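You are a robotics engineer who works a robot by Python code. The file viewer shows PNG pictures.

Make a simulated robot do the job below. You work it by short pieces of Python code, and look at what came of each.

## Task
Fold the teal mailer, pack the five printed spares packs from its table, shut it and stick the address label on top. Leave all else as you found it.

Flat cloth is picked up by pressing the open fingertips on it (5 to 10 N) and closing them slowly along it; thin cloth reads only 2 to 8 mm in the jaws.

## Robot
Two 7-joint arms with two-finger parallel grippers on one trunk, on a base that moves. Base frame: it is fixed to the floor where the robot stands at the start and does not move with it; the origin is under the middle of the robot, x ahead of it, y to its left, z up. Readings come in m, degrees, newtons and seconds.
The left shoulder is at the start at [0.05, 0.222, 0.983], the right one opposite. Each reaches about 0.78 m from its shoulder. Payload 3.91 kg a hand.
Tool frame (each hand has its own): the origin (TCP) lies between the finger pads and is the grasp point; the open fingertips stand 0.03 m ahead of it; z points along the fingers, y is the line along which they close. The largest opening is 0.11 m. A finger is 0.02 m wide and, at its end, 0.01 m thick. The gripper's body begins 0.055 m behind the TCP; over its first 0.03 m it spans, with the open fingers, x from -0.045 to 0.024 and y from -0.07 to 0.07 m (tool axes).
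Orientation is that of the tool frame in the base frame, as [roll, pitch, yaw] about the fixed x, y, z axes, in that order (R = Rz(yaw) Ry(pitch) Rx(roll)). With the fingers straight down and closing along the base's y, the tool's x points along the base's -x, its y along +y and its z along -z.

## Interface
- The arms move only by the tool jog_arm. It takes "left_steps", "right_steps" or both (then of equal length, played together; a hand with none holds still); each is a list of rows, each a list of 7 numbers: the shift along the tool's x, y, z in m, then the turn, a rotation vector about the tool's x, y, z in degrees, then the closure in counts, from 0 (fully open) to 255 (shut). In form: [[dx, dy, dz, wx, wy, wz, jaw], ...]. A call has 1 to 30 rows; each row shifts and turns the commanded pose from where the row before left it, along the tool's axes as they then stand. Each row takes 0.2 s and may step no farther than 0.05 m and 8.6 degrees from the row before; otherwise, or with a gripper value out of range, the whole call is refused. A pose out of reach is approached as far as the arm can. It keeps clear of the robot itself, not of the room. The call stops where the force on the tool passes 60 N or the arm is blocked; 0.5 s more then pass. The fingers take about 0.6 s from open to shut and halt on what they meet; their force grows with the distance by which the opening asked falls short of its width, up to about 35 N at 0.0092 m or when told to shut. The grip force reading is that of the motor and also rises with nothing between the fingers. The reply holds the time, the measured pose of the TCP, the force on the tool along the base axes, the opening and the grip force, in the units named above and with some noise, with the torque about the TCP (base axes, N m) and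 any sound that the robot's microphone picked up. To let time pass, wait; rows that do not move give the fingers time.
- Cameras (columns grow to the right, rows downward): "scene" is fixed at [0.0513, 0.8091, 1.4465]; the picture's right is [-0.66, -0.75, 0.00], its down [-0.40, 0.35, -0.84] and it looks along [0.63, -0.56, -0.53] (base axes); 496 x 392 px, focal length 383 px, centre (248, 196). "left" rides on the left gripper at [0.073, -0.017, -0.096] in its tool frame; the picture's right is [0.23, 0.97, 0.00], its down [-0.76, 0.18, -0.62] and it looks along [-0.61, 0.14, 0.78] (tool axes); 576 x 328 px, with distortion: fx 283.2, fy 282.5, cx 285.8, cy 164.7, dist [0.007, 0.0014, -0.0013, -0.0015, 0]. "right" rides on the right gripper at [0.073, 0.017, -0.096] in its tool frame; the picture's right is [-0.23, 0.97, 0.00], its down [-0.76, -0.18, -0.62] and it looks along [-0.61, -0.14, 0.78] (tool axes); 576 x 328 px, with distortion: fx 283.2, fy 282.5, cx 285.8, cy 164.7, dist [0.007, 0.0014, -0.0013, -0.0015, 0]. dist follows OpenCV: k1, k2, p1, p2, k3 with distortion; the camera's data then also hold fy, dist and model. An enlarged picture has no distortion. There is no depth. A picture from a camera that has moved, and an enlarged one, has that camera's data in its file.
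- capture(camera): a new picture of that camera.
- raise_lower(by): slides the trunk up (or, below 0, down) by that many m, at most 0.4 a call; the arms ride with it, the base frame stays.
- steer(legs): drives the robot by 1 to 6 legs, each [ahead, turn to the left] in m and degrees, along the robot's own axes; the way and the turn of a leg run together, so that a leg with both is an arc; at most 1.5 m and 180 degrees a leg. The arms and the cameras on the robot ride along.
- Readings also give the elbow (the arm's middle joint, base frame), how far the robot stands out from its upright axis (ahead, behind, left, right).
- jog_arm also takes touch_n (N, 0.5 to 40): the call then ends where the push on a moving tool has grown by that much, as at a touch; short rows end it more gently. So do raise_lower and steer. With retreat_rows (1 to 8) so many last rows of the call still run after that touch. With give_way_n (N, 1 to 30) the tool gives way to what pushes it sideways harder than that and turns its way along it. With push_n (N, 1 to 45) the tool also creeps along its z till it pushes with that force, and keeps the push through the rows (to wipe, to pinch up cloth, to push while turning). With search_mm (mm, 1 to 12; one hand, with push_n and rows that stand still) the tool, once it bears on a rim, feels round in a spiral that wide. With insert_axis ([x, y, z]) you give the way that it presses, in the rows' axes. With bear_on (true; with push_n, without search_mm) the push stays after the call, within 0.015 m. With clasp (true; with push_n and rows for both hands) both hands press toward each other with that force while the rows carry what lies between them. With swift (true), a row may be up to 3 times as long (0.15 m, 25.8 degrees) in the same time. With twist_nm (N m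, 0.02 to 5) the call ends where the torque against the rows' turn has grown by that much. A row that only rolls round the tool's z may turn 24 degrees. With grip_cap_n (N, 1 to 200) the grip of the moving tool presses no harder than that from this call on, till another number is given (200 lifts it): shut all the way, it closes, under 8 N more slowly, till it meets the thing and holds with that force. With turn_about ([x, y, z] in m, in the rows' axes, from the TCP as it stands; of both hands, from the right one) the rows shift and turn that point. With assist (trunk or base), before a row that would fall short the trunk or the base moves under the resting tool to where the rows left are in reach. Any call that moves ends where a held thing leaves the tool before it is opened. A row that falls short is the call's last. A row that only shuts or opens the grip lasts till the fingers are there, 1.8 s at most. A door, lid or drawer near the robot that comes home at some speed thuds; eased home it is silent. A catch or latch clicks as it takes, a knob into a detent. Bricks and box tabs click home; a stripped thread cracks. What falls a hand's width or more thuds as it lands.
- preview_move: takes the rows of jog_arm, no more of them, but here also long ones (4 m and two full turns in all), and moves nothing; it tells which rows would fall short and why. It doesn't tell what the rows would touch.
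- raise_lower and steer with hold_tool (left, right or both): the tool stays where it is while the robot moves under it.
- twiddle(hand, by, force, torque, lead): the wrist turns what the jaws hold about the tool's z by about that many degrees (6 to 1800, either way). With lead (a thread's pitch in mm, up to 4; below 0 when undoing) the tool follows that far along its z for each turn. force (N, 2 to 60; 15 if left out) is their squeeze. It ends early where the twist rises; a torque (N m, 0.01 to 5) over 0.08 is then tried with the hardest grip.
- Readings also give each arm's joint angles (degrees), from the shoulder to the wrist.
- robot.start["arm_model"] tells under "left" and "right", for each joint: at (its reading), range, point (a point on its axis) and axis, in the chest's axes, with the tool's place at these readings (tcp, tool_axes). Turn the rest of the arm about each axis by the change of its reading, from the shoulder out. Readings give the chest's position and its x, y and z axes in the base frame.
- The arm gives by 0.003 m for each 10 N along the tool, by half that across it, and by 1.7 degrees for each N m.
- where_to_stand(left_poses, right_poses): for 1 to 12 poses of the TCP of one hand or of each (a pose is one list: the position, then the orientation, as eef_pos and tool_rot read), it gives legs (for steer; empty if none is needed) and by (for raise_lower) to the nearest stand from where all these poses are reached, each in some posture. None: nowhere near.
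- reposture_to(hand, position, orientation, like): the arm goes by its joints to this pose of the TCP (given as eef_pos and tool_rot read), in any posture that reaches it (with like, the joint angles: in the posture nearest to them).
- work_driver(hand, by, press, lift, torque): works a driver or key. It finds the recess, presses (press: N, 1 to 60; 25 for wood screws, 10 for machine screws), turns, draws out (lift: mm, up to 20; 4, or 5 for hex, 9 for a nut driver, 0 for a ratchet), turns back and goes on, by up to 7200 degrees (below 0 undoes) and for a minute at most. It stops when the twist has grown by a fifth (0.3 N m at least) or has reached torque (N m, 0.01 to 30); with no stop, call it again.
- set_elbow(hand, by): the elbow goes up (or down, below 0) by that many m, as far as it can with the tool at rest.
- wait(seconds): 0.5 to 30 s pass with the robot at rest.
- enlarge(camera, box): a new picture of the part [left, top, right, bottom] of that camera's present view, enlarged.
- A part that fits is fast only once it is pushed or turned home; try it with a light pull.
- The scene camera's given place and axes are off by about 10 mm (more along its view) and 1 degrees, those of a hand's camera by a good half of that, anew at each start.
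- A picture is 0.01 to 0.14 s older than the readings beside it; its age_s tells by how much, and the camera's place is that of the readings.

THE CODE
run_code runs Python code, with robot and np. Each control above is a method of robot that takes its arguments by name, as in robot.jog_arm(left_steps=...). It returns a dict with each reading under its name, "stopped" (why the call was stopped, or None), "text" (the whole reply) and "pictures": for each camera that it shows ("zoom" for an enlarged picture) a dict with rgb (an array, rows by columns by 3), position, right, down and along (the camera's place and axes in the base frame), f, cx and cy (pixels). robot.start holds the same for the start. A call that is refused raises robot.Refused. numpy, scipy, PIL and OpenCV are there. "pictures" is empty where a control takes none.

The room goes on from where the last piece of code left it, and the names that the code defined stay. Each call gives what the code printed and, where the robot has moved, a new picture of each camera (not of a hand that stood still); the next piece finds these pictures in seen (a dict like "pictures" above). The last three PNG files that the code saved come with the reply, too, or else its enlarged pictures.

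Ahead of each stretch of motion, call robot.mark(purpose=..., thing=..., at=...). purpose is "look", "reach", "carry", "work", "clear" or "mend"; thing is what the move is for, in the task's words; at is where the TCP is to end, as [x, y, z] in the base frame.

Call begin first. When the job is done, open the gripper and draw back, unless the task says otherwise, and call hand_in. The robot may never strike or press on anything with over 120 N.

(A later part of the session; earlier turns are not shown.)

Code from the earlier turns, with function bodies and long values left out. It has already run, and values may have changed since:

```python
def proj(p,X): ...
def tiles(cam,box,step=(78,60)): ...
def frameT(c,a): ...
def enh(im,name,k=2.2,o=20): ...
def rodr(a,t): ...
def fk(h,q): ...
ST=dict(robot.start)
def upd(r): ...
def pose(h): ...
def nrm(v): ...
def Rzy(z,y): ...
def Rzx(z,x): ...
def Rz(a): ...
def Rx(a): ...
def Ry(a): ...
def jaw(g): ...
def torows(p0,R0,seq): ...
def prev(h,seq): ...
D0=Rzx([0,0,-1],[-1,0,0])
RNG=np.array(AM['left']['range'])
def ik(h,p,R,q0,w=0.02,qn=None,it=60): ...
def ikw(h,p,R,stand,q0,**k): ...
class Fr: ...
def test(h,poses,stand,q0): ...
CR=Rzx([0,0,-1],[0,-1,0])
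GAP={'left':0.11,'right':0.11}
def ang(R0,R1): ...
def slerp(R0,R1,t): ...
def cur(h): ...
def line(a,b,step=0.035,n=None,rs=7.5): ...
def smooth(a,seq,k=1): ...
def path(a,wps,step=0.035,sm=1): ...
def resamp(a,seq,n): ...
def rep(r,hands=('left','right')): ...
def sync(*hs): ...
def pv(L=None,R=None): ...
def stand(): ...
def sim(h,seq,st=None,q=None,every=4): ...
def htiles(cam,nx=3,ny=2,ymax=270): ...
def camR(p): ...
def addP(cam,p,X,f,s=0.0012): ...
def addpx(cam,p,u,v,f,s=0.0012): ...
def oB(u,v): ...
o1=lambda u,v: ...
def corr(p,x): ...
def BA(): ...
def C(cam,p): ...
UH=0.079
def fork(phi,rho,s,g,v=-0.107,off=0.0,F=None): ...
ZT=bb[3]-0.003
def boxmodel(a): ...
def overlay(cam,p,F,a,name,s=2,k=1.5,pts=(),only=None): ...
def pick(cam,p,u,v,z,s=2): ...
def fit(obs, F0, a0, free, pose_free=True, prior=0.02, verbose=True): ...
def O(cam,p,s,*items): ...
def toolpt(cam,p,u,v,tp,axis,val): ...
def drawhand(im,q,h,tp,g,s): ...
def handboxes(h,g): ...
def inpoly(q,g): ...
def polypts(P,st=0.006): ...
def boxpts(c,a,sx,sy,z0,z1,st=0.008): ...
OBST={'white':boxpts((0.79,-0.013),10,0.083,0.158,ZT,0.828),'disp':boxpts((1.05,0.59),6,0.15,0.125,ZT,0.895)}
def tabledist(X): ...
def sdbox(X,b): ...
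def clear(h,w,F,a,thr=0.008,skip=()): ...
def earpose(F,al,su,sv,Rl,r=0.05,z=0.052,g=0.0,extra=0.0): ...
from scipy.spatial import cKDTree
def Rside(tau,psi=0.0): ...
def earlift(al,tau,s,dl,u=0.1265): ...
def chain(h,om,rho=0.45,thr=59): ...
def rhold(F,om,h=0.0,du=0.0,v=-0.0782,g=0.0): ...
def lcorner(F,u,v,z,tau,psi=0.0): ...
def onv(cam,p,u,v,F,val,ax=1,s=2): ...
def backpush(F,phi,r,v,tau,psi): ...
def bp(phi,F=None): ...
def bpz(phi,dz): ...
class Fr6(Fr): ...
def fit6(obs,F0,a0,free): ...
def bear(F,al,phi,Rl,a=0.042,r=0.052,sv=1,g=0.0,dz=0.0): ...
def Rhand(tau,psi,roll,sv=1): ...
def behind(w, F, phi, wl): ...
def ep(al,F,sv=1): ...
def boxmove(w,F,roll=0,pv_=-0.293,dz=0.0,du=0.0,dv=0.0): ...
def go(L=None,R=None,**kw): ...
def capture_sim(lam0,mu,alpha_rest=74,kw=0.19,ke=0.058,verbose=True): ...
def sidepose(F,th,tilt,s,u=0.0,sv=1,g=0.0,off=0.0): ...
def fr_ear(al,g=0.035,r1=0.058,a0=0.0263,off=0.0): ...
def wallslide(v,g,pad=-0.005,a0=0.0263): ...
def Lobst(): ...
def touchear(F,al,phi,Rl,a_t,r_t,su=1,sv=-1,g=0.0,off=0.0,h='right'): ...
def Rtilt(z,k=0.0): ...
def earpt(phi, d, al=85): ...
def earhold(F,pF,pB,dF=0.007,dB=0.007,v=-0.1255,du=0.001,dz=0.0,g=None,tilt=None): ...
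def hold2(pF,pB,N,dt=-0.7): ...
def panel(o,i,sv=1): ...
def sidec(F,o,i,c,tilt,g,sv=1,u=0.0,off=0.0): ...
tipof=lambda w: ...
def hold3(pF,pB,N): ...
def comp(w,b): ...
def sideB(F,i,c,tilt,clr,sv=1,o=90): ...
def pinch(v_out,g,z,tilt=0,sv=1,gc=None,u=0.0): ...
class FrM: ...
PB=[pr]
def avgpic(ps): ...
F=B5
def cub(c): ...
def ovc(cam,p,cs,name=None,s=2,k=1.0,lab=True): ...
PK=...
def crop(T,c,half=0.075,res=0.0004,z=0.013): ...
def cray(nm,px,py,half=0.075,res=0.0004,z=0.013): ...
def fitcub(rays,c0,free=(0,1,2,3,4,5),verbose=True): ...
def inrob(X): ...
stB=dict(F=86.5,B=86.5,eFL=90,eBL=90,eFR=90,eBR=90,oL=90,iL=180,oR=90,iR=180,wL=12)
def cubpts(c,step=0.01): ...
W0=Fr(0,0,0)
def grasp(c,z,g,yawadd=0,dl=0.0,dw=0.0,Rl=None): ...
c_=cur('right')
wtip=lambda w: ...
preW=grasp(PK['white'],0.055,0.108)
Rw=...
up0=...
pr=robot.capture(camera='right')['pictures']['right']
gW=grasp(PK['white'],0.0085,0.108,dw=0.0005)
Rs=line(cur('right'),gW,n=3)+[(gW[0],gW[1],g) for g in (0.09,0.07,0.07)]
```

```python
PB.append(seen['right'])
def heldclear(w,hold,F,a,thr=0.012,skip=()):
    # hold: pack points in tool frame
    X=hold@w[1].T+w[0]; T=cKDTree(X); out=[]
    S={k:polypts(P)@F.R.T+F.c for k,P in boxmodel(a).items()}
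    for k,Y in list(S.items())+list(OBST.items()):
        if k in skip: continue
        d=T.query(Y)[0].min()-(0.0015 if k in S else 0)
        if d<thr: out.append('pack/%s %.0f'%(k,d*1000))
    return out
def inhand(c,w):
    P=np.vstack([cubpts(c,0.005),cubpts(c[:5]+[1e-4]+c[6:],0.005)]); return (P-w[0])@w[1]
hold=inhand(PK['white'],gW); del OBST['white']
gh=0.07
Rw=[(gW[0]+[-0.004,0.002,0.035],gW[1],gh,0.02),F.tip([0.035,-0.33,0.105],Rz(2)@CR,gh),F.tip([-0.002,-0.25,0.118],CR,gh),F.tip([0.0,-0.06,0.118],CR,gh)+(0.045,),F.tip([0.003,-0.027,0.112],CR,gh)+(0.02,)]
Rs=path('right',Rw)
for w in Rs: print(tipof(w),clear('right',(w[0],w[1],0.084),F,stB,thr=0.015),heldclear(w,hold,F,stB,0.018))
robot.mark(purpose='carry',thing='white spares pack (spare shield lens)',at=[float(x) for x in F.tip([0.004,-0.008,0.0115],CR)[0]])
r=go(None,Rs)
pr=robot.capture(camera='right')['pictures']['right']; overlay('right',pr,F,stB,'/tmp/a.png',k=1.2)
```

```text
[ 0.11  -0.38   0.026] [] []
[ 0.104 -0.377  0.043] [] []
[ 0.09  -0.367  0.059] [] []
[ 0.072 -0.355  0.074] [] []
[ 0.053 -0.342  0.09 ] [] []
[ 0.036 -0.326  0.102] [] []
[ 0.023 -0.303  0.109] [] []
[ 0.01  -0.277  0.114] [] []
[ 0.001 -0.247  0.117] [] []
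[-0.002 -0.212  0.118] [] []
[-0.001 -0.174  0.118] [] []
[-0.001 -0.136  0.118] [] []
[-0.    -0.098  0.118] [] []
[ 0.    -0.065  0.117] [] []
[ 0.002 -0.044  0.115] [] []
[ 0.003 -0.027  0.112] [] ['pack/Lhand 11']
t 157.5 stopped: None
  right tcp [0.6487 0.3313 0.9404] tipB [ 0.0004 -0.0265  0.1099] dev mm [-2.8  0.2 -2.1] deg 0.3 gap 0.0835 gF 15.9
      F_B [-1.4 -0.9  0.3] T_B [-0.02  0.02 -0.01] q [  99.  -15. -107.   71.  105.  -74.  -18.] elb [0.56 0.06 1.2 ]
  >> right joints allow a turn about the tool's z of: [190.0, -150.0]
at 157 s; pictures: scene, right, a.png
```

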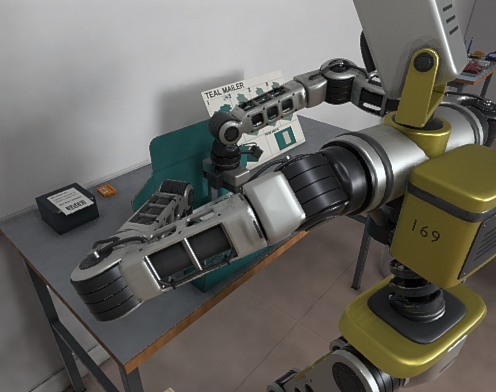

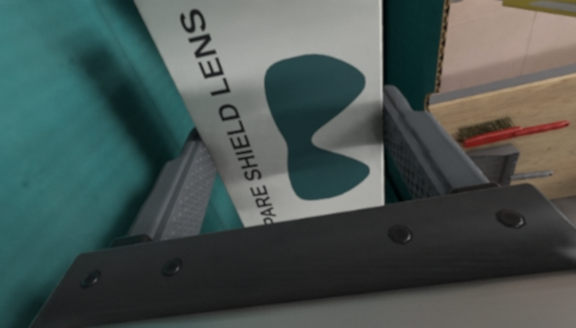

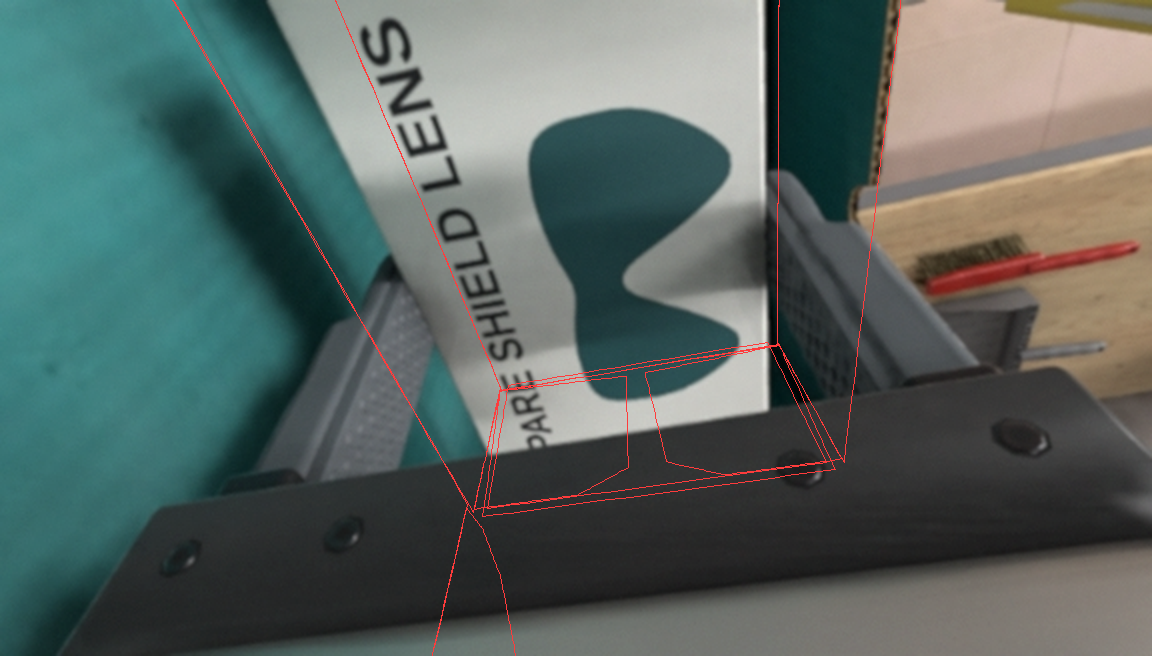

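```python
Rs=[F.tip([0.006,-0.027,z],CR,gh) for z in (0.098,0.08,0.06)]+[F.tip([0.007,-0.02,0.04],CR,gh),F.tip([0.007,-0.011,0.024],CR,gh),F.tip([0.007,-0.008,0.0145],CR,gh),F.tip([0.007,-0.008,0.012],CR,gh)]
for w in Rs: print(tipof(w),clear('right',(w[0],w[1],0.098),F,stB,thr=0.012),heldclear(w,hold,F,stB,0.012,skip=('base',)))
r=go(None,Rs)
```

```text
[ 0.006 -0.027  0.098] [] ['pack/iR 10', 'pack/Lhand 11']
[ 0.006 -0.027  0.08 ] [] ['pack/iR 9', 'pack/Lhand 11']
[ 0.006 -0.027  0.06 ] [] ['pack/iR 9']
[ 0.007 -0.02   0.04 ] ['fin-/B 10.5', 'fin-/lid 11.6'] []
[ 0.007 -0.011  0.024] ['fin-/B 9.7', 'fin-/lid 11.6', 'blk-/lid 11.3'] []
[ 0.007 -0.008  0.014] ['tip+/base 11.5', 'tip-/base 11.5', 'fin-/B 9.1', 'blk-/B 11.0', 'fin-/lid 11.6', 'blk-/lid 10.9', 'rail/lid 11.6'] []
[ 0.007 -0.008  0.012] ['tip+/base 9.0', 'tip-/base 9.0', 'fin-/B 9.0', 'blk-/B 10.6', 'fin-/lid 11.6', 'blk-/lid 10.6', 'rail/lid 11.3'] []
t 159.1 stopped: None
  right tcp [0.6529 0.3515 0.8421] tipB [ 0.0065 -0.0068  0.0116] dev mm [-1.   1.1 -0.4] deg 0.8 gap 0.0836 gF 16.5
      F_B [0.9 0.4 1.7] T_B [-0.09 -0.13  0.04] q [  84.  -21. -112.   59.   95.  -70.  -20.] elb [0.56 0.09 1.13]
  >> right joints allow a turn about the tool's z of: [190.0, -150.0]
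at 159 s; pictures: scene, right
```

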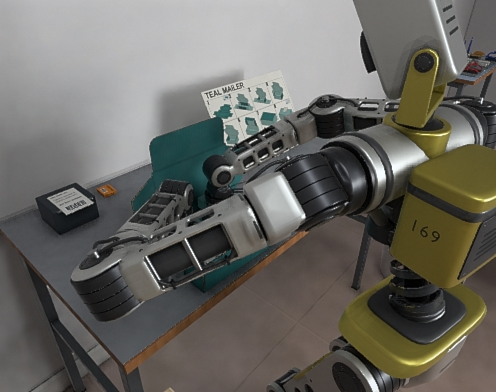

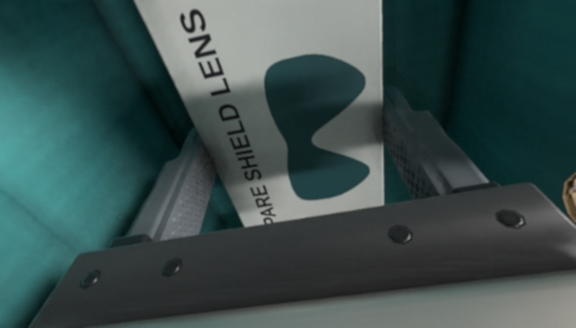

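```python
cW=F.p(0.0065,-0.007,0); INB={'white':[cW[0],cW[1],F.a,0.158,0.0845,0.026,0.003]}; OBST['in_white']=cubpts(INB['white'],0.008)
RlY=Rx(-12)@CR
print(np.round(RlY[:,2],2))
preY=grasp(PK['yellow'],0.045,0.075,Rl=RlY); gY=grasp(PK['yellow'],0.004,0.075,Rl=RlY)
op=[F.tip([0.007,-0.008,0.012],CR,0.097),F.tip([0.007,-0.008,0.014],CR,0.097)]
Rw=[F.tip([0.006,-0.012,0.05],CR,0.097),F.tip([0.0,-0.05,0.105],CR,0.09),F.tip([-0.005,-0.13,0.118],CR,0.08)+(0.045,),F.tip([-0.005,-0.27,0.115],Rx(-3)@CR,0.075)+(0.048,),(preY[0]+[-0.02,0.07,0.035],preY[1],0.075,0.048),preY]
Rs=op+path(op[-1],Rw)
for w in Rs[2:]: 
    c=clear('right',w,F,stB,thr=0.012,skip=('in_white',))
    if c: print(tipof(w),c)
sim('right',Rs+[gY],every=6); pv(None,Rs+[gY])
```

```text
[ 0.   -0.21 -0.98]
[ 0.007 -0.01   0.032] ['fin-/B 11.2']
   0 e=0.000 [ 75. -19. -99.  58.  80. -79. -22.] elb [0.55 0.09 1.09] d=0.53
   6 e=0.000 [ 84.  -1. -89.  84.  84. -90. -17.] elb [ 0.57 -0.01  1.13] d=0.46
   12 e=0.000 [ 85.  40. -91. 101.  82. -91. -39.] elb [ 0.49 -0.2   1.14] d=0.40
   18 e=0.000 [ 84.  56. -94.  75.  77. -83. -78.] elb [ 0.43 -0.25  1.14] d=0.49
   22 e=0.000 [ 75.  47. -94.  45.  80. -70. -96.] elb [ 0.46 -0.22  1.11] d=0.56
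23 rows: every row is in reach
at 159 s; pictures: scene
```

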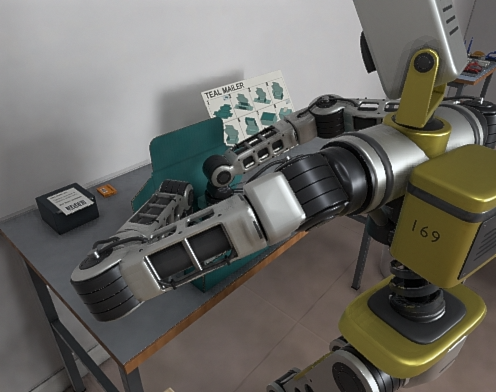

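```python
robot.mark(purpose='clear',thing='white spares pack (spare shield lens)',at=[float(x) for x in Rw[1][0]])
r=go(None,Rs[:6],quiet=True)
pr_in=robot.capture(camera='right')['pictures']['right']
robot.mark(purpose='reach',thing='yellow spares pack (head strap)',at=[float(x) for x in gY[0]])
r=go(None,Rs[6:])
pr=robot.capture(camera='right')['pictures']['right']; ovc('right',pr,[PK['yellow'],PK['blue']],'/tmp/a.png'); ovc('right',pr_in,[INB['white']],'/tmp/b.png',k=1.5)
```

```text
t 164.8 stopped: None
  right tcp [ 0.7313 -0.322   0.8718] tipB [ 0.0267 -0.6905  0.0419] dev mm [-2.1 -0.1 -3. ] deg 0.8 gap 0.0744 gF 0.0
      F_B [-0.3 -0.3 -0.6] T_B [ 0.03 -0.    0.  ] q [  89.   49. -115.   52.   94.  -68.  -94.] elb [ 0.46 -0.23  1.15]
  >> right joints allow a turn about the tool's z of: [270.0, -70.0]
at 165 s; pictures: scene, right, a.png, b.png
```

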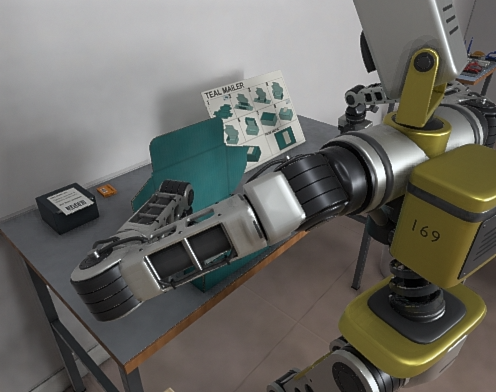

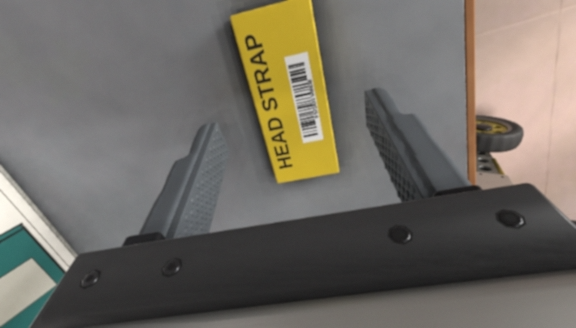

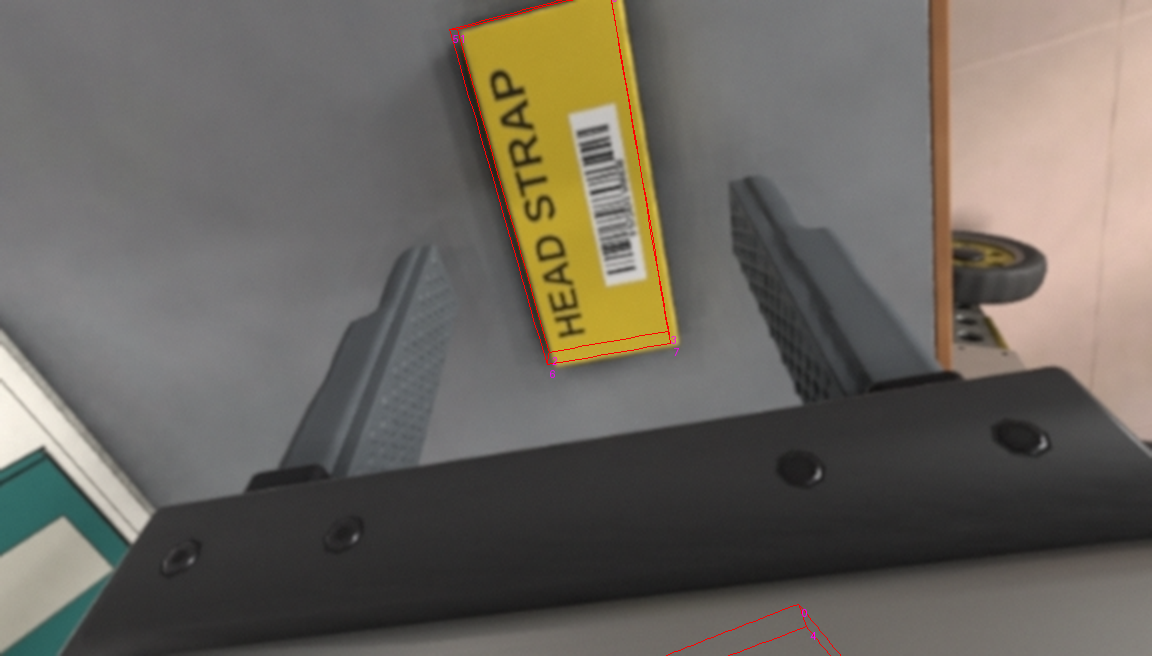

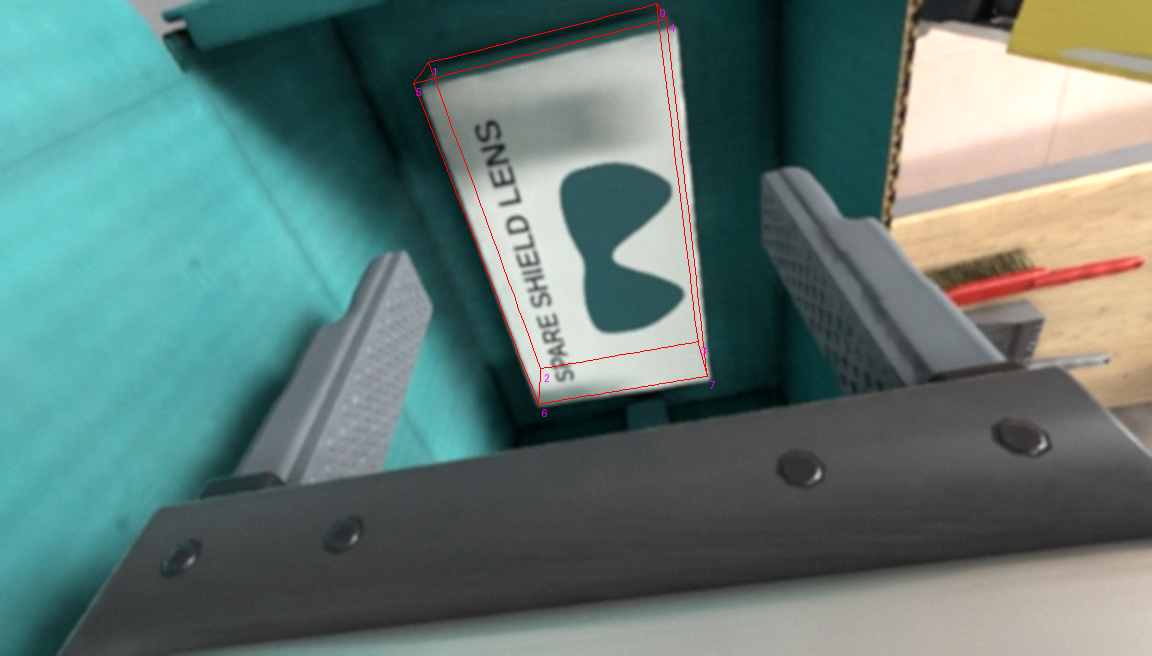

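```python
gY=grasp(PK['yellow'],0.0058,0.068,Rl=RlY,dw=0.0)
Rs=[(w[0],w[1],w[2]) for w in line(cur('right'),gY,n=2)]+[(gY[0],gY[1],g) for g in (0.055,0.035,0.035)]
r=go(None,Rs,grip_cap_n=15)
p,R=pose('right'); print(wtip((p,R)))
```

```text
t 167.4 stopped: None
  right tcp [ 0.7302 -0.3233  0.832 ] tipB [ 0.0255 -0.6918  0.0021] dev mm [-3.2 -1.4 -3.6] deg 0.7 gap 0.0438 gF 12.8
      F_B [-0.1  0.3 -0.5] T_B [0.01 0.04 0.02] q [  84.   46. -116.   47.   96.  -63.  -95.] elb [ 0.47 -0.22  1.13]
  >> right joints allow a turn about the tool's z of: [270.0, -70.0]
[ 0.731 -0.329  0.002]
at 167 s; pictures: scene, right
```

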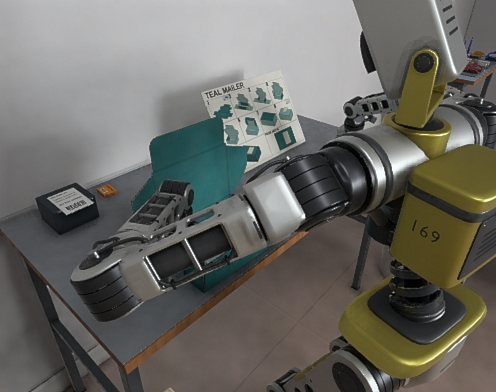

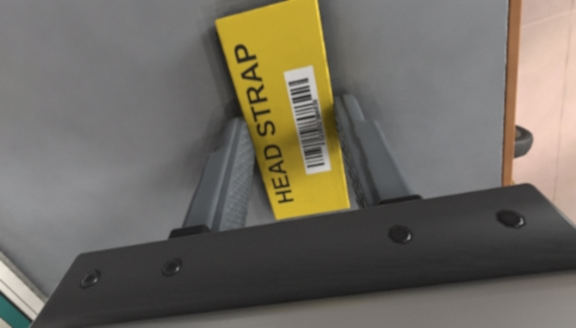

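```python
pg=pose('right'); cy=list(PK['yellow']); cy[0]-=0.0025; hold=inhand(cy,pg); del OBST['yellow']; gh=0.035
Rw=[(gY[0]+[-0.004,0.012,0.035],gY[1],gh,0.02),(gY[0]+[-0.035,0.13,0.085],gY[1],gh,0.048),F.tip([-0.002,-0.26,0.112],RlY,gh)+(0.049,),F.tip([0.004,-0.075,0.114],RlY,gh)+(0.048,),F.tip([0.007,-0.042,0.10],RlY,gh)+(0.025,),F.tip([0.007,-0.039,0.042],RlY,gh)+(0.03,)]
Rs=path('right',Rw)+[F.tip([0.007,-0.039,z],RlY,gh) for z in (0.035,0.032)]
ok=True
for w in Rs:
    c=clear('right',(w[0],w[1],0.06),F,stB,thr=0.015,skip=('in_white',))+heldclear(w,hold,F,stB,0.015,skip=('in_white',))
    if c: print(tipof(w),c)
print(len(Rs))
```

```text
22
at 167 s; pictures: none, as the robot has not moved
```

```python
robot.mark(purpose='carry',thing='yellow spares pack (head strap)',at=[float(x) for x in Rs[-1][0]])
r=go(None,Rs)
```

```text
t 172.2 stopped: None
  right tcp [0.655  0.3265 0.8622] tipB [ 0.0063 -0.0381  0.0324] dev mm [-1.   0.8  0.4] deg 0.7 gap 0.0438 gF 12.7
      F_B [-0.8  0.9  5.3] T_B [-0.07  0.06  0.  ] q [  84.  -24. -109.   56.   90.  -84.  -20.] elb [0.55 0.1  1.13]
  >> right joints allow a turn about the tool's z of: [190.0, -150.0]
at 172 s; pictures: scene, right
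```

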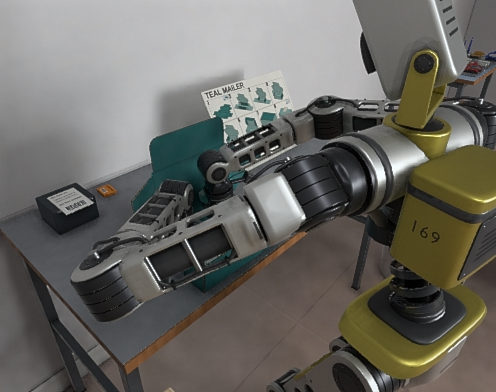

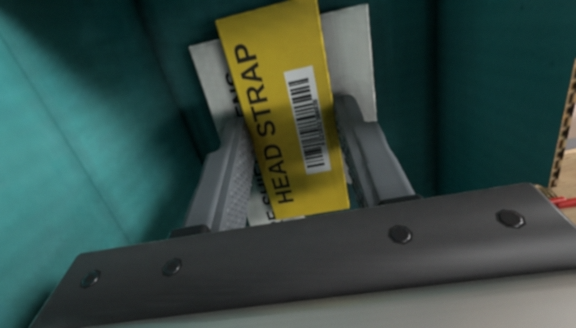

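```python
cY=F.p(0.0063,-0.038,0); INB['yellow']=[cY[0],cY[1],F.a,0.109,0.0446,0.0095,0.0302]; OBST['in_yellow']=cubpts(INB['yellow'],0.008)
op=[F.tip([0.007,-0.039,0.0345],RlY,gh),F.tip([0.007,-0.039,0.035],RlY,0.058),F.tip([0.007,-0.039,0.04],RlY,0.062)]
preB=grasp(PK['blue'],0.045,0.10)
Rw=[F.tip([0.005,-0.055,0.10],Rx(-8)@CR,0.066),F.tip([0.0,-0.13,0.115],Rx(-4)@CR,0.075)+(0.045,),F.tip([0.0,-0.30,0.11],Rz(10)@CR,0.095)+(0.048,),(preB[0]+[0,0.035,0.025],Rz(-3)@preB[1],0.10,0.048),preB]
Rs=op+path(op[-1],Rw)
for w in Rs[3:]: 
    c=clear('right',w,F,stB,thr=0.012,skip=('in_white','in_yellow'))
    if c: print(tipof(w),c)
robot.mark(purpose='clear',thing='yellow spares pack (head strap)',at=[float(x) for x in Rw[0][0]])
r=go(None,Rs[:5],quiet=True)
pr_in=robot.capture(camera='right')['pictures']['right']
robot.mark(purpose='reach',thing='blue spares pack (lens wipes)',at=[float(x) for x in grasp(PK['blue'],0.003,0)[0]])
r=go(None,Rs[5:])
pr=robot.capture(camera='right')['pictures']['right']; ovc('right',pr,[PK['blue']],'/tmp/a.png'); ovc('right',pr_in,[INB['white'],INB['yellow']],'/tmp/b.png',k=1.5,lab=False)
```

```text
t 177.4 stopped: None
  right tcp [ 0.6827 -0.0771  0.8736] tipB [-0.0005 -0.4362  0.0431] dev mm [-1.7  0.1 -1.9] deg 0.8 gap 0.1 gF 0.0
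      F_B [-0.  -0.1 -0.4] T_B [-0.05  0.    0.  ] q [  89.   50. -107.   95.   88.  -71.  -76.] elb [ 0.46 -0.24  1.15]
  >> right joints allow a turn about the tool's z of: [250.0, -90.0]
at 177 s; pictures: scene, right, a.png, b.png
```

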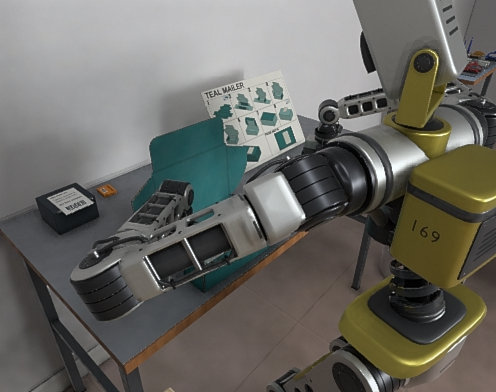

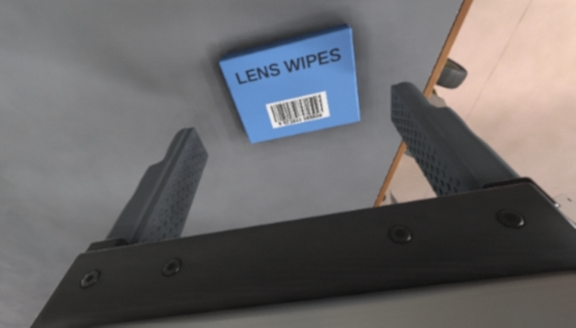

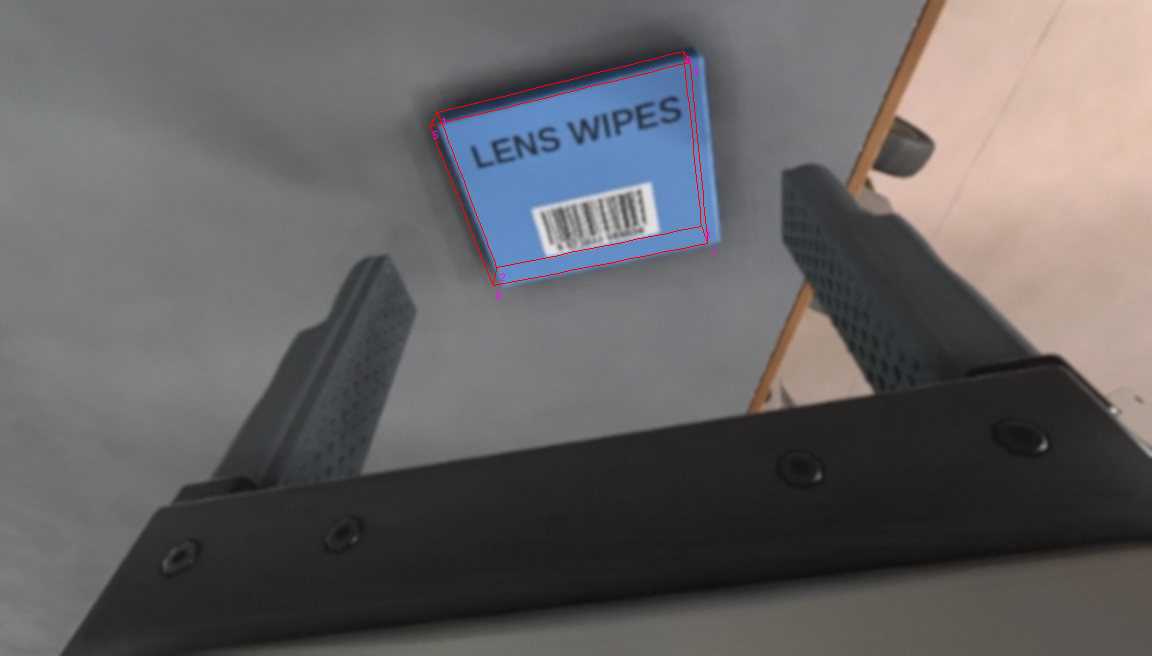

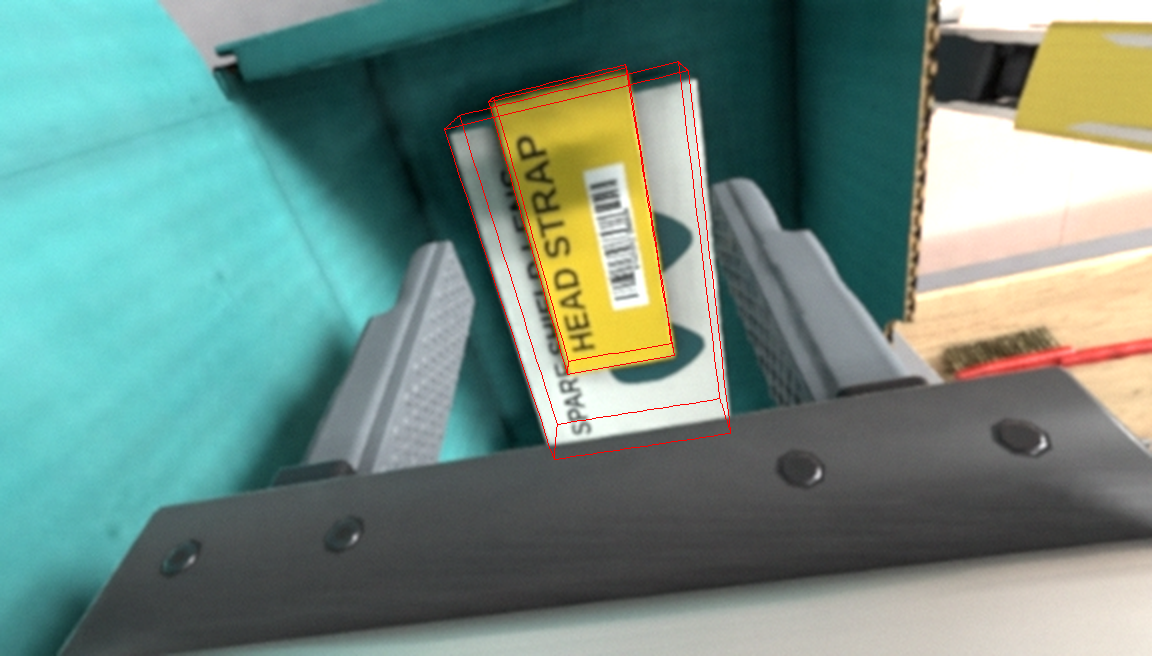

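```python
gB=grasp(PK['blue'],0.005,0.097,dw=-0.0018)
Rs=line(cur('right'),gB,n=2)+[(gB[0],gB[1],g) for g in (0.083,0.064,0.064)]
r=go(None,Rs)
pg=pose('right'); print(wtip(pg))
```

```text
t 179.9 stopped: None
  right tcp [ 0.6814 -0.0785  0.8333] tipB [-0.002  -0.4376  0.0028] dev mm [-1.4 -0.5 -2.2] deg 0.6 gap 0.0738 gF 13.0
      F_B [0.1 0.4 1.2] T_B [-0.02  0.01 -0.02] q [  84.   48. -108.   92.   85.  -67.  -76.] elb [ 0.46 -0.23  1.13]
  >> right joints allow a turn about the tool's z of: [250.0, -90.0]
[ 0.682 -0.078  0.003]
at 180 s; pictures: scene, right
```

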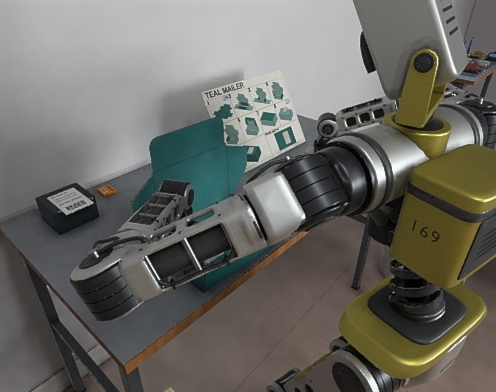

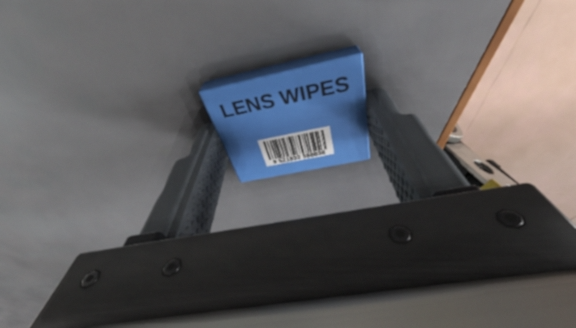

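```python
cb_=list(PK['blue']); cb_[0]=0.682; cb_[1]=-0.0785; hold=inhand(cb_,pg); del OBST['blue']; gh=0.064
Rw=[(gB[0]+[0,0.01,0.035],gB[1],gh,0.02),F.tip([0.0,-0.33,0.10],Rz(14)@CR,gh)+(0.04,),F.tip([0.002,-0.2,0.114],Rz(5)@CR,gh)+(0.045,),F.tip([0.005,-0.08,0.113],CR,gh)+(0.045,),F.tip([0.007,-0.052,0.098],CR,gh)+(0.025,),F.tip([0.007,-0.05,0.054],CR,gh)+(0.025,)]
Rs=path('right',Rw)+[F.tip([0.007,-0.05,z],CR,gh) for z in (0.047,0.0437)]
bad=[(tipof(w),clear('right',(w[0],w[1],0.088),F,stB,thr=0.012,skip=('in_white','in_yellow'))+heldclear(w,hold,F,stB,0.015,skip=('in_white','in_yellow'))) for w in Rs]
bad=[b for b in bad if b[1]]; print(bad)
if not bad:
    robot.mark(purpose='carry',thing='blue spares pack (lens wipes)',at=[float(x) for x in Rs[-1][0]])
    r=go(None,Rs)
```

```text
[]
t 183.6 stopped: None
  right tcp [0.6591 0.3092 0.8728] tipB [ 0.009  -0.0494  0.0423] dev mm [ 1.7  0.7 -1.4] deg 0.5 gap 0.0738 gF 13.0
      F_B [-0.2 -0.8  1.2] T_B [0.04 0.01 0.02] q [  84.  -10. -103.   71.   88.  -76.  -19.] elb [0.57 0.04 1.13]
  >> right joints allow a turn about the tool's z of: [190.0, -150.0]
at 184 s; pictures: scene, right
```

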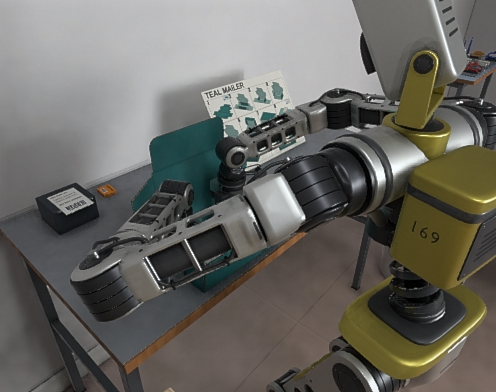

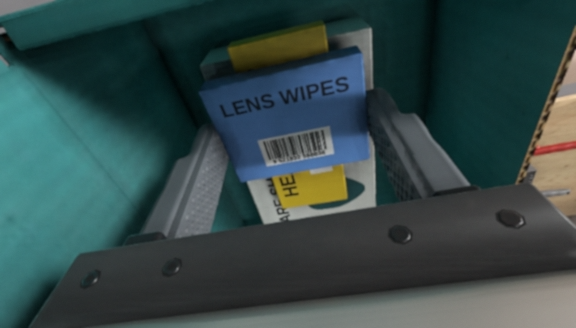

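```python
cB=F.p(0.009,-0.0495,0); INB['blue']=[cB[0],cB[1],F.a,0.0564,0.074,0.012,0.0397]
INBOX={k:[*F.inv(np.array([c[0],c[1],ZT]))[:2],0.0]+c[3:] for k,c in INB.items()}
for k in ('in_white','in_yellow','Lhand'): OBST.pop(k,None)
print({k:(np.round(v.min(0),3),np.round(v.max(0),3)) for k,v in OBST.items()})
VV=np.array([0,1.,0])
def lidfr(lam,phi=90):
    f=np.radians(phi); l=np.radians(lam)
    return np.array([UH+0.0835*np.cos(f),0,0.0015+0.0835*np.sin(f)]),np.array([-np.sin(l),0,np.cos(l)]),np.array([-np.cos(l),0,-np.sin(l)])
def wingpose(F,sv,al,lam,g,s=0.098,d=0.056,phi=90,lag=0.0):
    h,es,en=lidfr(lam,phi); t=np.radians(al); ed=sv*VV*np.cos(t)+en*np.sin(t)
    _,es2,en2=lidfr(lam-lag,phi); Rl=Rzx(-es2,sv*VV*np.cos(t)+en2*np.sin(t))
    return F.tip(h+sv*0.112*VV+s*es+d*ed,Rl,g)
def tuckpose(F,th,lam,g,c=0.03,v=-0.088,phi=90):
    h,es,en=lidfr(lam,phi); t=np.radians(th); et=es*np.cos(t)+en*np.sin(t)
    return F.tip(h+0.1545*es+c*et+v*VV,Rzx(VV,-et),g)
CL=Rzx(np.array([0,0,-1.]),VV)
def chainik(h,seq,st,q,quiet=True):
    worst=0; Q=[]; PT=[]; prev=None
    for w in seq:
        for x in ([w] if prev is None else line(prev,w,step=0.06,rs=15)):
            q,e,pts=ikw(h,x[0],x[1],st,q,w=0.0); worst=max(worst,e); Q.append(q); PT.append(pts)
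        prev=w
    Q=np.array(Q); mg=np.minimum(Q-RNG[:,0],RNG[:,1]-Q).min(0); d=[np.linalg.norm(p[5]-p[1]) for p in PT]
    return q,worst,np.round(mg),(round(min(d),3),round(max(d),3)),PT
def armclear(PT,X,r=(0.058,0.048)):
    m=9
    for pts in PT:
        for (i,j),rr in zip(((2,3),(3,5)),r):
            A,B=pts[i],pts[j]; t=np.clip((X-A)@(B-A)/((B-A)@(B-A)),0,1); m=min(m,np.linalg.norm(X-A-t[:,None]*(B-A),axis=1).min()-rr)
    return round(m,3)
def farL(c,tau,z=0.005,g=0.07): return Fr(c[0],c[1],c[2]).tip([0,0,z],Ry(-tau)@D0,g)
print(np.round((Ry(-22)@D0)[:,2],2))
def evaluate(stA,stC,bp,tau=22):
    Fb=Fr(*bp); lidX=np.vstack([polypts(P)@Fb.R.T+Fb.c for k,P in boxmodel(stB).items() if k in('lid','wL','wR','tuck')])
    hold=Fb.tip([0,0.12,0.006],D0); q0=ST['left_joint angles']
    q,e,mg,d,PT=chainik('left',[hold,Fb.tip([0,0.14,0.13],D0),W0.tip([0.95,0.30,0.12],Ry(-tau)@D0),farL(PK['pink'],tau)],stA,q0)
    print(' pink e=%.3f'%e,mg,d,'lid',armclear(PT[-4:],lidX),'card',armclear(PT,OBST['card']),clear('left',farL(PK['pink'],tau),Fb,None,thr=0.04,skip=('pink',)),np.round(q))
    q,e,mg,d,PT=chainik('left',[farL(PK['pink'],tau),W0.tip([0.85,0.25,0.13],Ry(-tau)@D0),Fb.tip([0.01,-0.05,0.056],Rz(-10)@Ry(-tau)@D0)],stA,q); print(' place e=%.3f'%e,mg,d,np.round(q))
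    q2,e,mg,d,PT=chainik('left',[Fb.tip([0.01,-0.05,0.13],Ry(-tau)@D0),W0.tip([0.95,0.40,0.12],Ry(-tau)@D0),farL(PK['orange'],tau)],stA,q); print(' orange e=%.3f'%e,mg,d,clear('left',farL(PK['orange'],tau),Fb,None,thr=0.04,skip=('orange',)))
    for h,sv,qq in (('left',1,q),('right',-1,ST['right_joint angles'])):
        seq=[Fb.tip([0,sv*0.2,0.2],D0 if sv>0 else CR),wingpose(Fb,sv,0,-3,0,s=0.16),wingpose(Fb,sv,0,-3,0),wingpose(Fb,sv,45,0,0),wingpose(Fb,sv,92,0,0),wingpose(Fb,sv,92,22,0),wingpose(Fb,sv,92,45,0,lag=4),wingpose(Fb,sv,92,45,0,lag=4,s=0.15)]
        qq,e,mg,d,PT=chainik(h,seq,stC,qq); print(' B',h,'e=%.3f'%e,mg,d,np.round(qq))
        if sv<0: seq=[seq[-1],tuckpose(Fb,0,42,0,v=-0.14),tuckpose(Fb,0,42,0),tuckpose(Fb,45,50,0),tuckpose(Fb,90,58,0),tuckpose(Fb,90,90,0,c=-0.015)]
        else: seq=[seq[-1],Fb.tip([-0.01,0.14,0.13],Rx(-22)@CL),Fb.tip([-0.01,0.129,0.087],Rx(-22)@CL)]
        qq,e,mg,d,PT=chainik(h,seq,stC,qq); print(' T',h,'e=%.3f'%e,mg,d,np.round(qq))
for stA,stC,bp in (((0.357,0.18,-40,1.15),(0.357,0.18,-40,1.235),(0.755,-0.05,-20)),((0.357,0.18,-40,1.15),(0.32,0.20,-25,1.2),(0.755,-0.04,-20))):
    print(stA,stC,bp); evaluate(stA,stC,bp)
```

```text
{'disp': (array([0.969, 0.52 , 0.8  ]), array([1.131, 0.66 , 0.895])), 'card': (array([ 0.914, -0.335,  0.8  ]), array([1.088, 0.103, 1.081])), 'orange': (array([1.083, 0.433, 0.8  ]), array([1.138, 0.476, 0.81 ])), 'pink': (array([1.105, 0.143, 0.8  ]), array([1.178, 0.189, 0.81 ]))}
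[ 0.37  0.   -0.93]
(0.357, 0.18, -40, 1.15) (0.357, 0.18, -40, 1.235) (0.755, -0.05, -20)
 pink e=0.000 [102.  51.  83.  22.  83.  11.  93.] (np.float64(0.32), np.float64(0.563)) lid 0.098 card 0.025 ['cam/card 34.3', 'wrist/card 13.6', 'tip+/table 1.3', 'fin+/table 27.2', 'tip-/table 1.3', 'fin-/table 27.2'] [ 65.  40. -64.  40.  55. -66.  47.]
 place e=0.000 [105.  41.  72.   4.  99.  11.  78.] (np.float64(0.24), np.float64(0.563)) [ 63.  18. -75.  99.  43. -97.  83.]
 orange e=0.000 [95. 35. 64. 12. 74. 10. 74.] (np.float64(0.273), np.float64(0.527)) ['tip+/disp 32.1', 'fin+/disp 25.8', 'blk+/disp 24.2', 'rail/disp 16.3', 'house/disp 15.8', 'wrist/disp 35.8', 'tip+/table 1.3', 'fin+/table 27.2', 'tip-/table 1.3', 'fin-/table 27.2']
 B left e=0.000 [91. 59. 36.  3. 78.  8. 43.] (np.float64(0.232), np.float64(0.442)) [  78.   36. -111.  141.   29. -107.  129.]
 T left e=0.000 [60. 58. 11.  1. 69. 10. 40.] (np.float64(0.223), np.float64(0.356)) [ 103.   56. -136.  113.   91.  -34.  -19.]
 B right e=0.000 [75. 16. 29. 17. 64. 21. 74.] (np.float64(0.297), np.float64(0.582)) [  90.   31. -117.  127.   29.  -67.   98.]
 T right e=0.000 [ 80.  39.  25.  15. 105.  20.  64.] (np.float64(0.29), np.float64(0.551)) [  34.   16.  -36.   48.  -59.   95. -108.]
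(0.357, 0.18, -40, 1.15) (0.32, 0.2, -25, 1.2) (0.755, -0.04, -20)
 pink e=0.000 [103.  51.  84.  22.  83.  11.  94.] (np.float64(0.319), np.float64(0.563)) lid 0.09 card 0.025 ['cam/card 34.3', 'wrist/card 13.6', 'tip+/table 1.3', 'fin+/table 27.2', 'tip-/table 1.3', 'fin-/table 27.2'] [ 65.  40. -63.  40.  54. -66.  47.]
 place e=0.000 [105.  42.  73.   4.  99.  11.  78.] (np.float64(0.24), np.float64(0.563)) [ 62.  19. -74. 101.  43. -98.  83.]
 orange e=0.000 [94. 35. 63. 11. 74. 11. 74.] (np.float64(0.271), np.float64(0.527)) ['tip+/disp 32.1', 'fin+/disp 25.8', 'blk+/disp 24.2', 'rail/disp 16.3', 'house/disp 15.8', 'wrist/disp 35.8', 'tip+/table 1.3', 'fin+/table 27.2', 'tip-/table 1.3', 'fin-/table 27.2']
 B left e=0.000 [80. 40. 54. 16. 81. 10. 71.] (np.float64(0.291), np.float64(0.539)) [  71.   28.  -91.  128.   30. -102.  101.]
 T left e=0.000 [85. 51. 50. 15. 66. 13. 71.] (np.float64(0.289), np.float64(0.434)) [ 80.  39. -97.  93.  94. -59. -35.]
 B right e=0.000 [70. 40. 30. 10. 63. 19. 74.] (np.float64(0.265), np.float64(0.563)) [  96.   48. -116.  134.   34.  -71.   98.]
 T right e=0.000 [ 74.  47.  24.   8. 100.  20.  73.] (np.float64(0.256), np.float64(0.513)) [ 20.  24. -12.  66. -64.  95. -96.]
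at 184 s; pictures: none, as the robot has not moved
```

```python
bx,by,bh=ST['robot x, y, heading']; ARC=(0.12,-33.5)
def arcpose(x,y,h,L,T):
    t=np.radians(T); ch=L*(np.sin(t/2)/(t/2) if abs(t)>1e-6 else 1); a=np.radians(h)+t/2
    return x+ch*np.cos(a),y+ch*np.sin(a),h+T
def carryfr(F,s0,s1):
    rel=Rz(-s0[2])@(F.c-[s0[0],s0[1],0]); c=Rz(s1[2])@rel+[s1[0],s1[1],0]; return Fr(c[0],c[1],F.a+s1[2]-s0[2])
sA=arcpose(bx,by,bh,*ARC); print(sA)
Bt=Fr(0.752,-0.045,-20); Bp=carryfr(Bt,sA,(bx,by,bh)); print(Bp.c,Bp.a)
allpts=lambda Fx,a:np.vstack([polypts(P)@Fx.R.T+Fx.c for k,P in boxmodel(a).items()])
Tc=cKDTree(OBST['card'])
for s in np.linspace(0,1,6):
    Fx=carryfr(Bp,(bx,by,bh),arcpose(bx,by,bh,ARC[0]*s,ARC[1]*s)); X=allpts(Fx,stB); print(np.round(Fx.c[:2],3),round(Fx.a,1),'card',round(Tc.query(X)[0].min(),3),'edge',round(tabledist(X[X[:,2]<ZT+0.01]).min(),3))
def mapw(w,F0,F1,dz=0): Rr=F1.R@F0.R.T; return (F1.c+Rr@(w[0]-F0.c)+[0,0,dz],Rr@w[1],w[2])
op=[F.tip([0.007,-0.05,0.0437],CR,0.088),F.tip([0.007,-0.05,0.048],CR,0.09)]
Rwait=Bp.tip([-0.03,-0.26,0.18],CR,0.03)
Rs=op+path(op[-1],[F.tip([0.004,-0.06,0.105],CR,0.09),F.tip([-0.005,-0.13,0.135],CR,0.07),F.tip([-0.012,-0.25,0.16],CR,0.04)+(0.04,),Rwait+(0.03,)])
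n=len(Rs); L0=cur('left'); Ls=[]; Fs=[]
ss_=[0]*7+list((1-np.cos(np.linspace(0,np.pi,n-6)[1:]))/2)
for k,s in enumerate(ss_):
    Fx=Fr(*(F.c[:2]*(1-s)+Bp.c[:2]*s),F.a*(1-s)+Bp.a*s); dz=0.014*min(1,max(0,(k-4)/3)); Ls.append(mapw(L0,F,Fx,dz)); Fs.append(Fx)
    c=clear('right',Rs[k],Fx,stB,thr=0.025)
    if c and k>2: print(k,c)
print(n); pv(Ls,Rs)
```

```text
(np.float64(0.3564911669807386), np.float64(0.1795025893859717), -40.0)
[0.7015 0.2573 0.8005] 13.5
[0.702 0.257] 13.5 card 0.126 edge 0.048
[0.726 0.2  ] 6.8 card 0.094 edge 0.08
[0.743 0.14 ] 0.1 card 0.092 edge 0.081
[0.753 0.079] -6.6 card 0.08 edge 0.072
[0.756 0.017] -13.3 card 0.058 edge 0.057
[ 0.752 -0.045] -20.0 card 0.049 edge 0.037
3 ['tip-/lid 24.9', 'fin-/lid 21.6', 'blk-/lid 23.5', 'rail/lid 24.2']
16
16 rows: every row is in reach
at 184 s; pictures: scene
```

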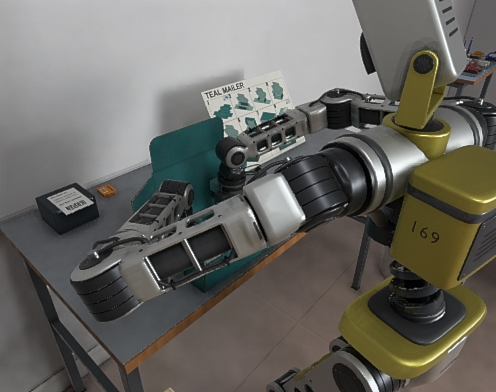

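```python
robot.mark(purpose='clear',thing='blue spares pack (lens wipes)',at=[float(x) for x in Rs[4][0]])
r=go(None,Rs[:5],quiet=True)
pr_in=robot.capture(camera='right')['pictures']['right']; ovc('right',pr_in,list(INB.values()),'/tmp/b.png',k=1.5,lab=False)
robot.mark(purpose='carry',thing='teal mailer, out of the way to the far packs',at=[float(x) for x in Ls[-1][0]])
r=go(Ls[5:],Rs[5:])
pr=robot.capture(camera='right')['pictures']['right']; overlay('right',pr,FrM(Bp,0,dz=0.012),stB,'/tmp/a.png',k=1.2)
```

```text
t 188.5 stopped: None
  left tcp [0.6712 0.3748 0.8478] tipB [0.0263 0.015  0.0173] dev mm [-0.4 -0.4 -2.1] deg 0.7 gap 0.0087 gF 35.2
      F_B [-1.   0.5 -1.4] T_B [0.27 0.09 0.  ] q [ 46.  44. -59. 109.  61. -97.  74.] elb [0.52 0.62 1.01]
  right tcp [ 0.727  -0.003   1.0074] tipB [ 0.05   -0.3662  0.1769] dev mm [-6.  -0.5 -3.1] deg 0.8 gap 0.0316 gF 0.7
      F_B [0.5 0.5 0. ] T_B [-0.02 -0.07  0.02] q [ 99.  37. -97.  87.  97. -88. -60.] elb [ 0.5  -0.19  1.2 ]
  >> left joints allow a turn about the tool's z of: [250.0, -110.0] | right joints allow a turn about the tool's z of: [230.0, -110.0]
at 189 s; pictures: scene, right, left, b.png, a.png
```

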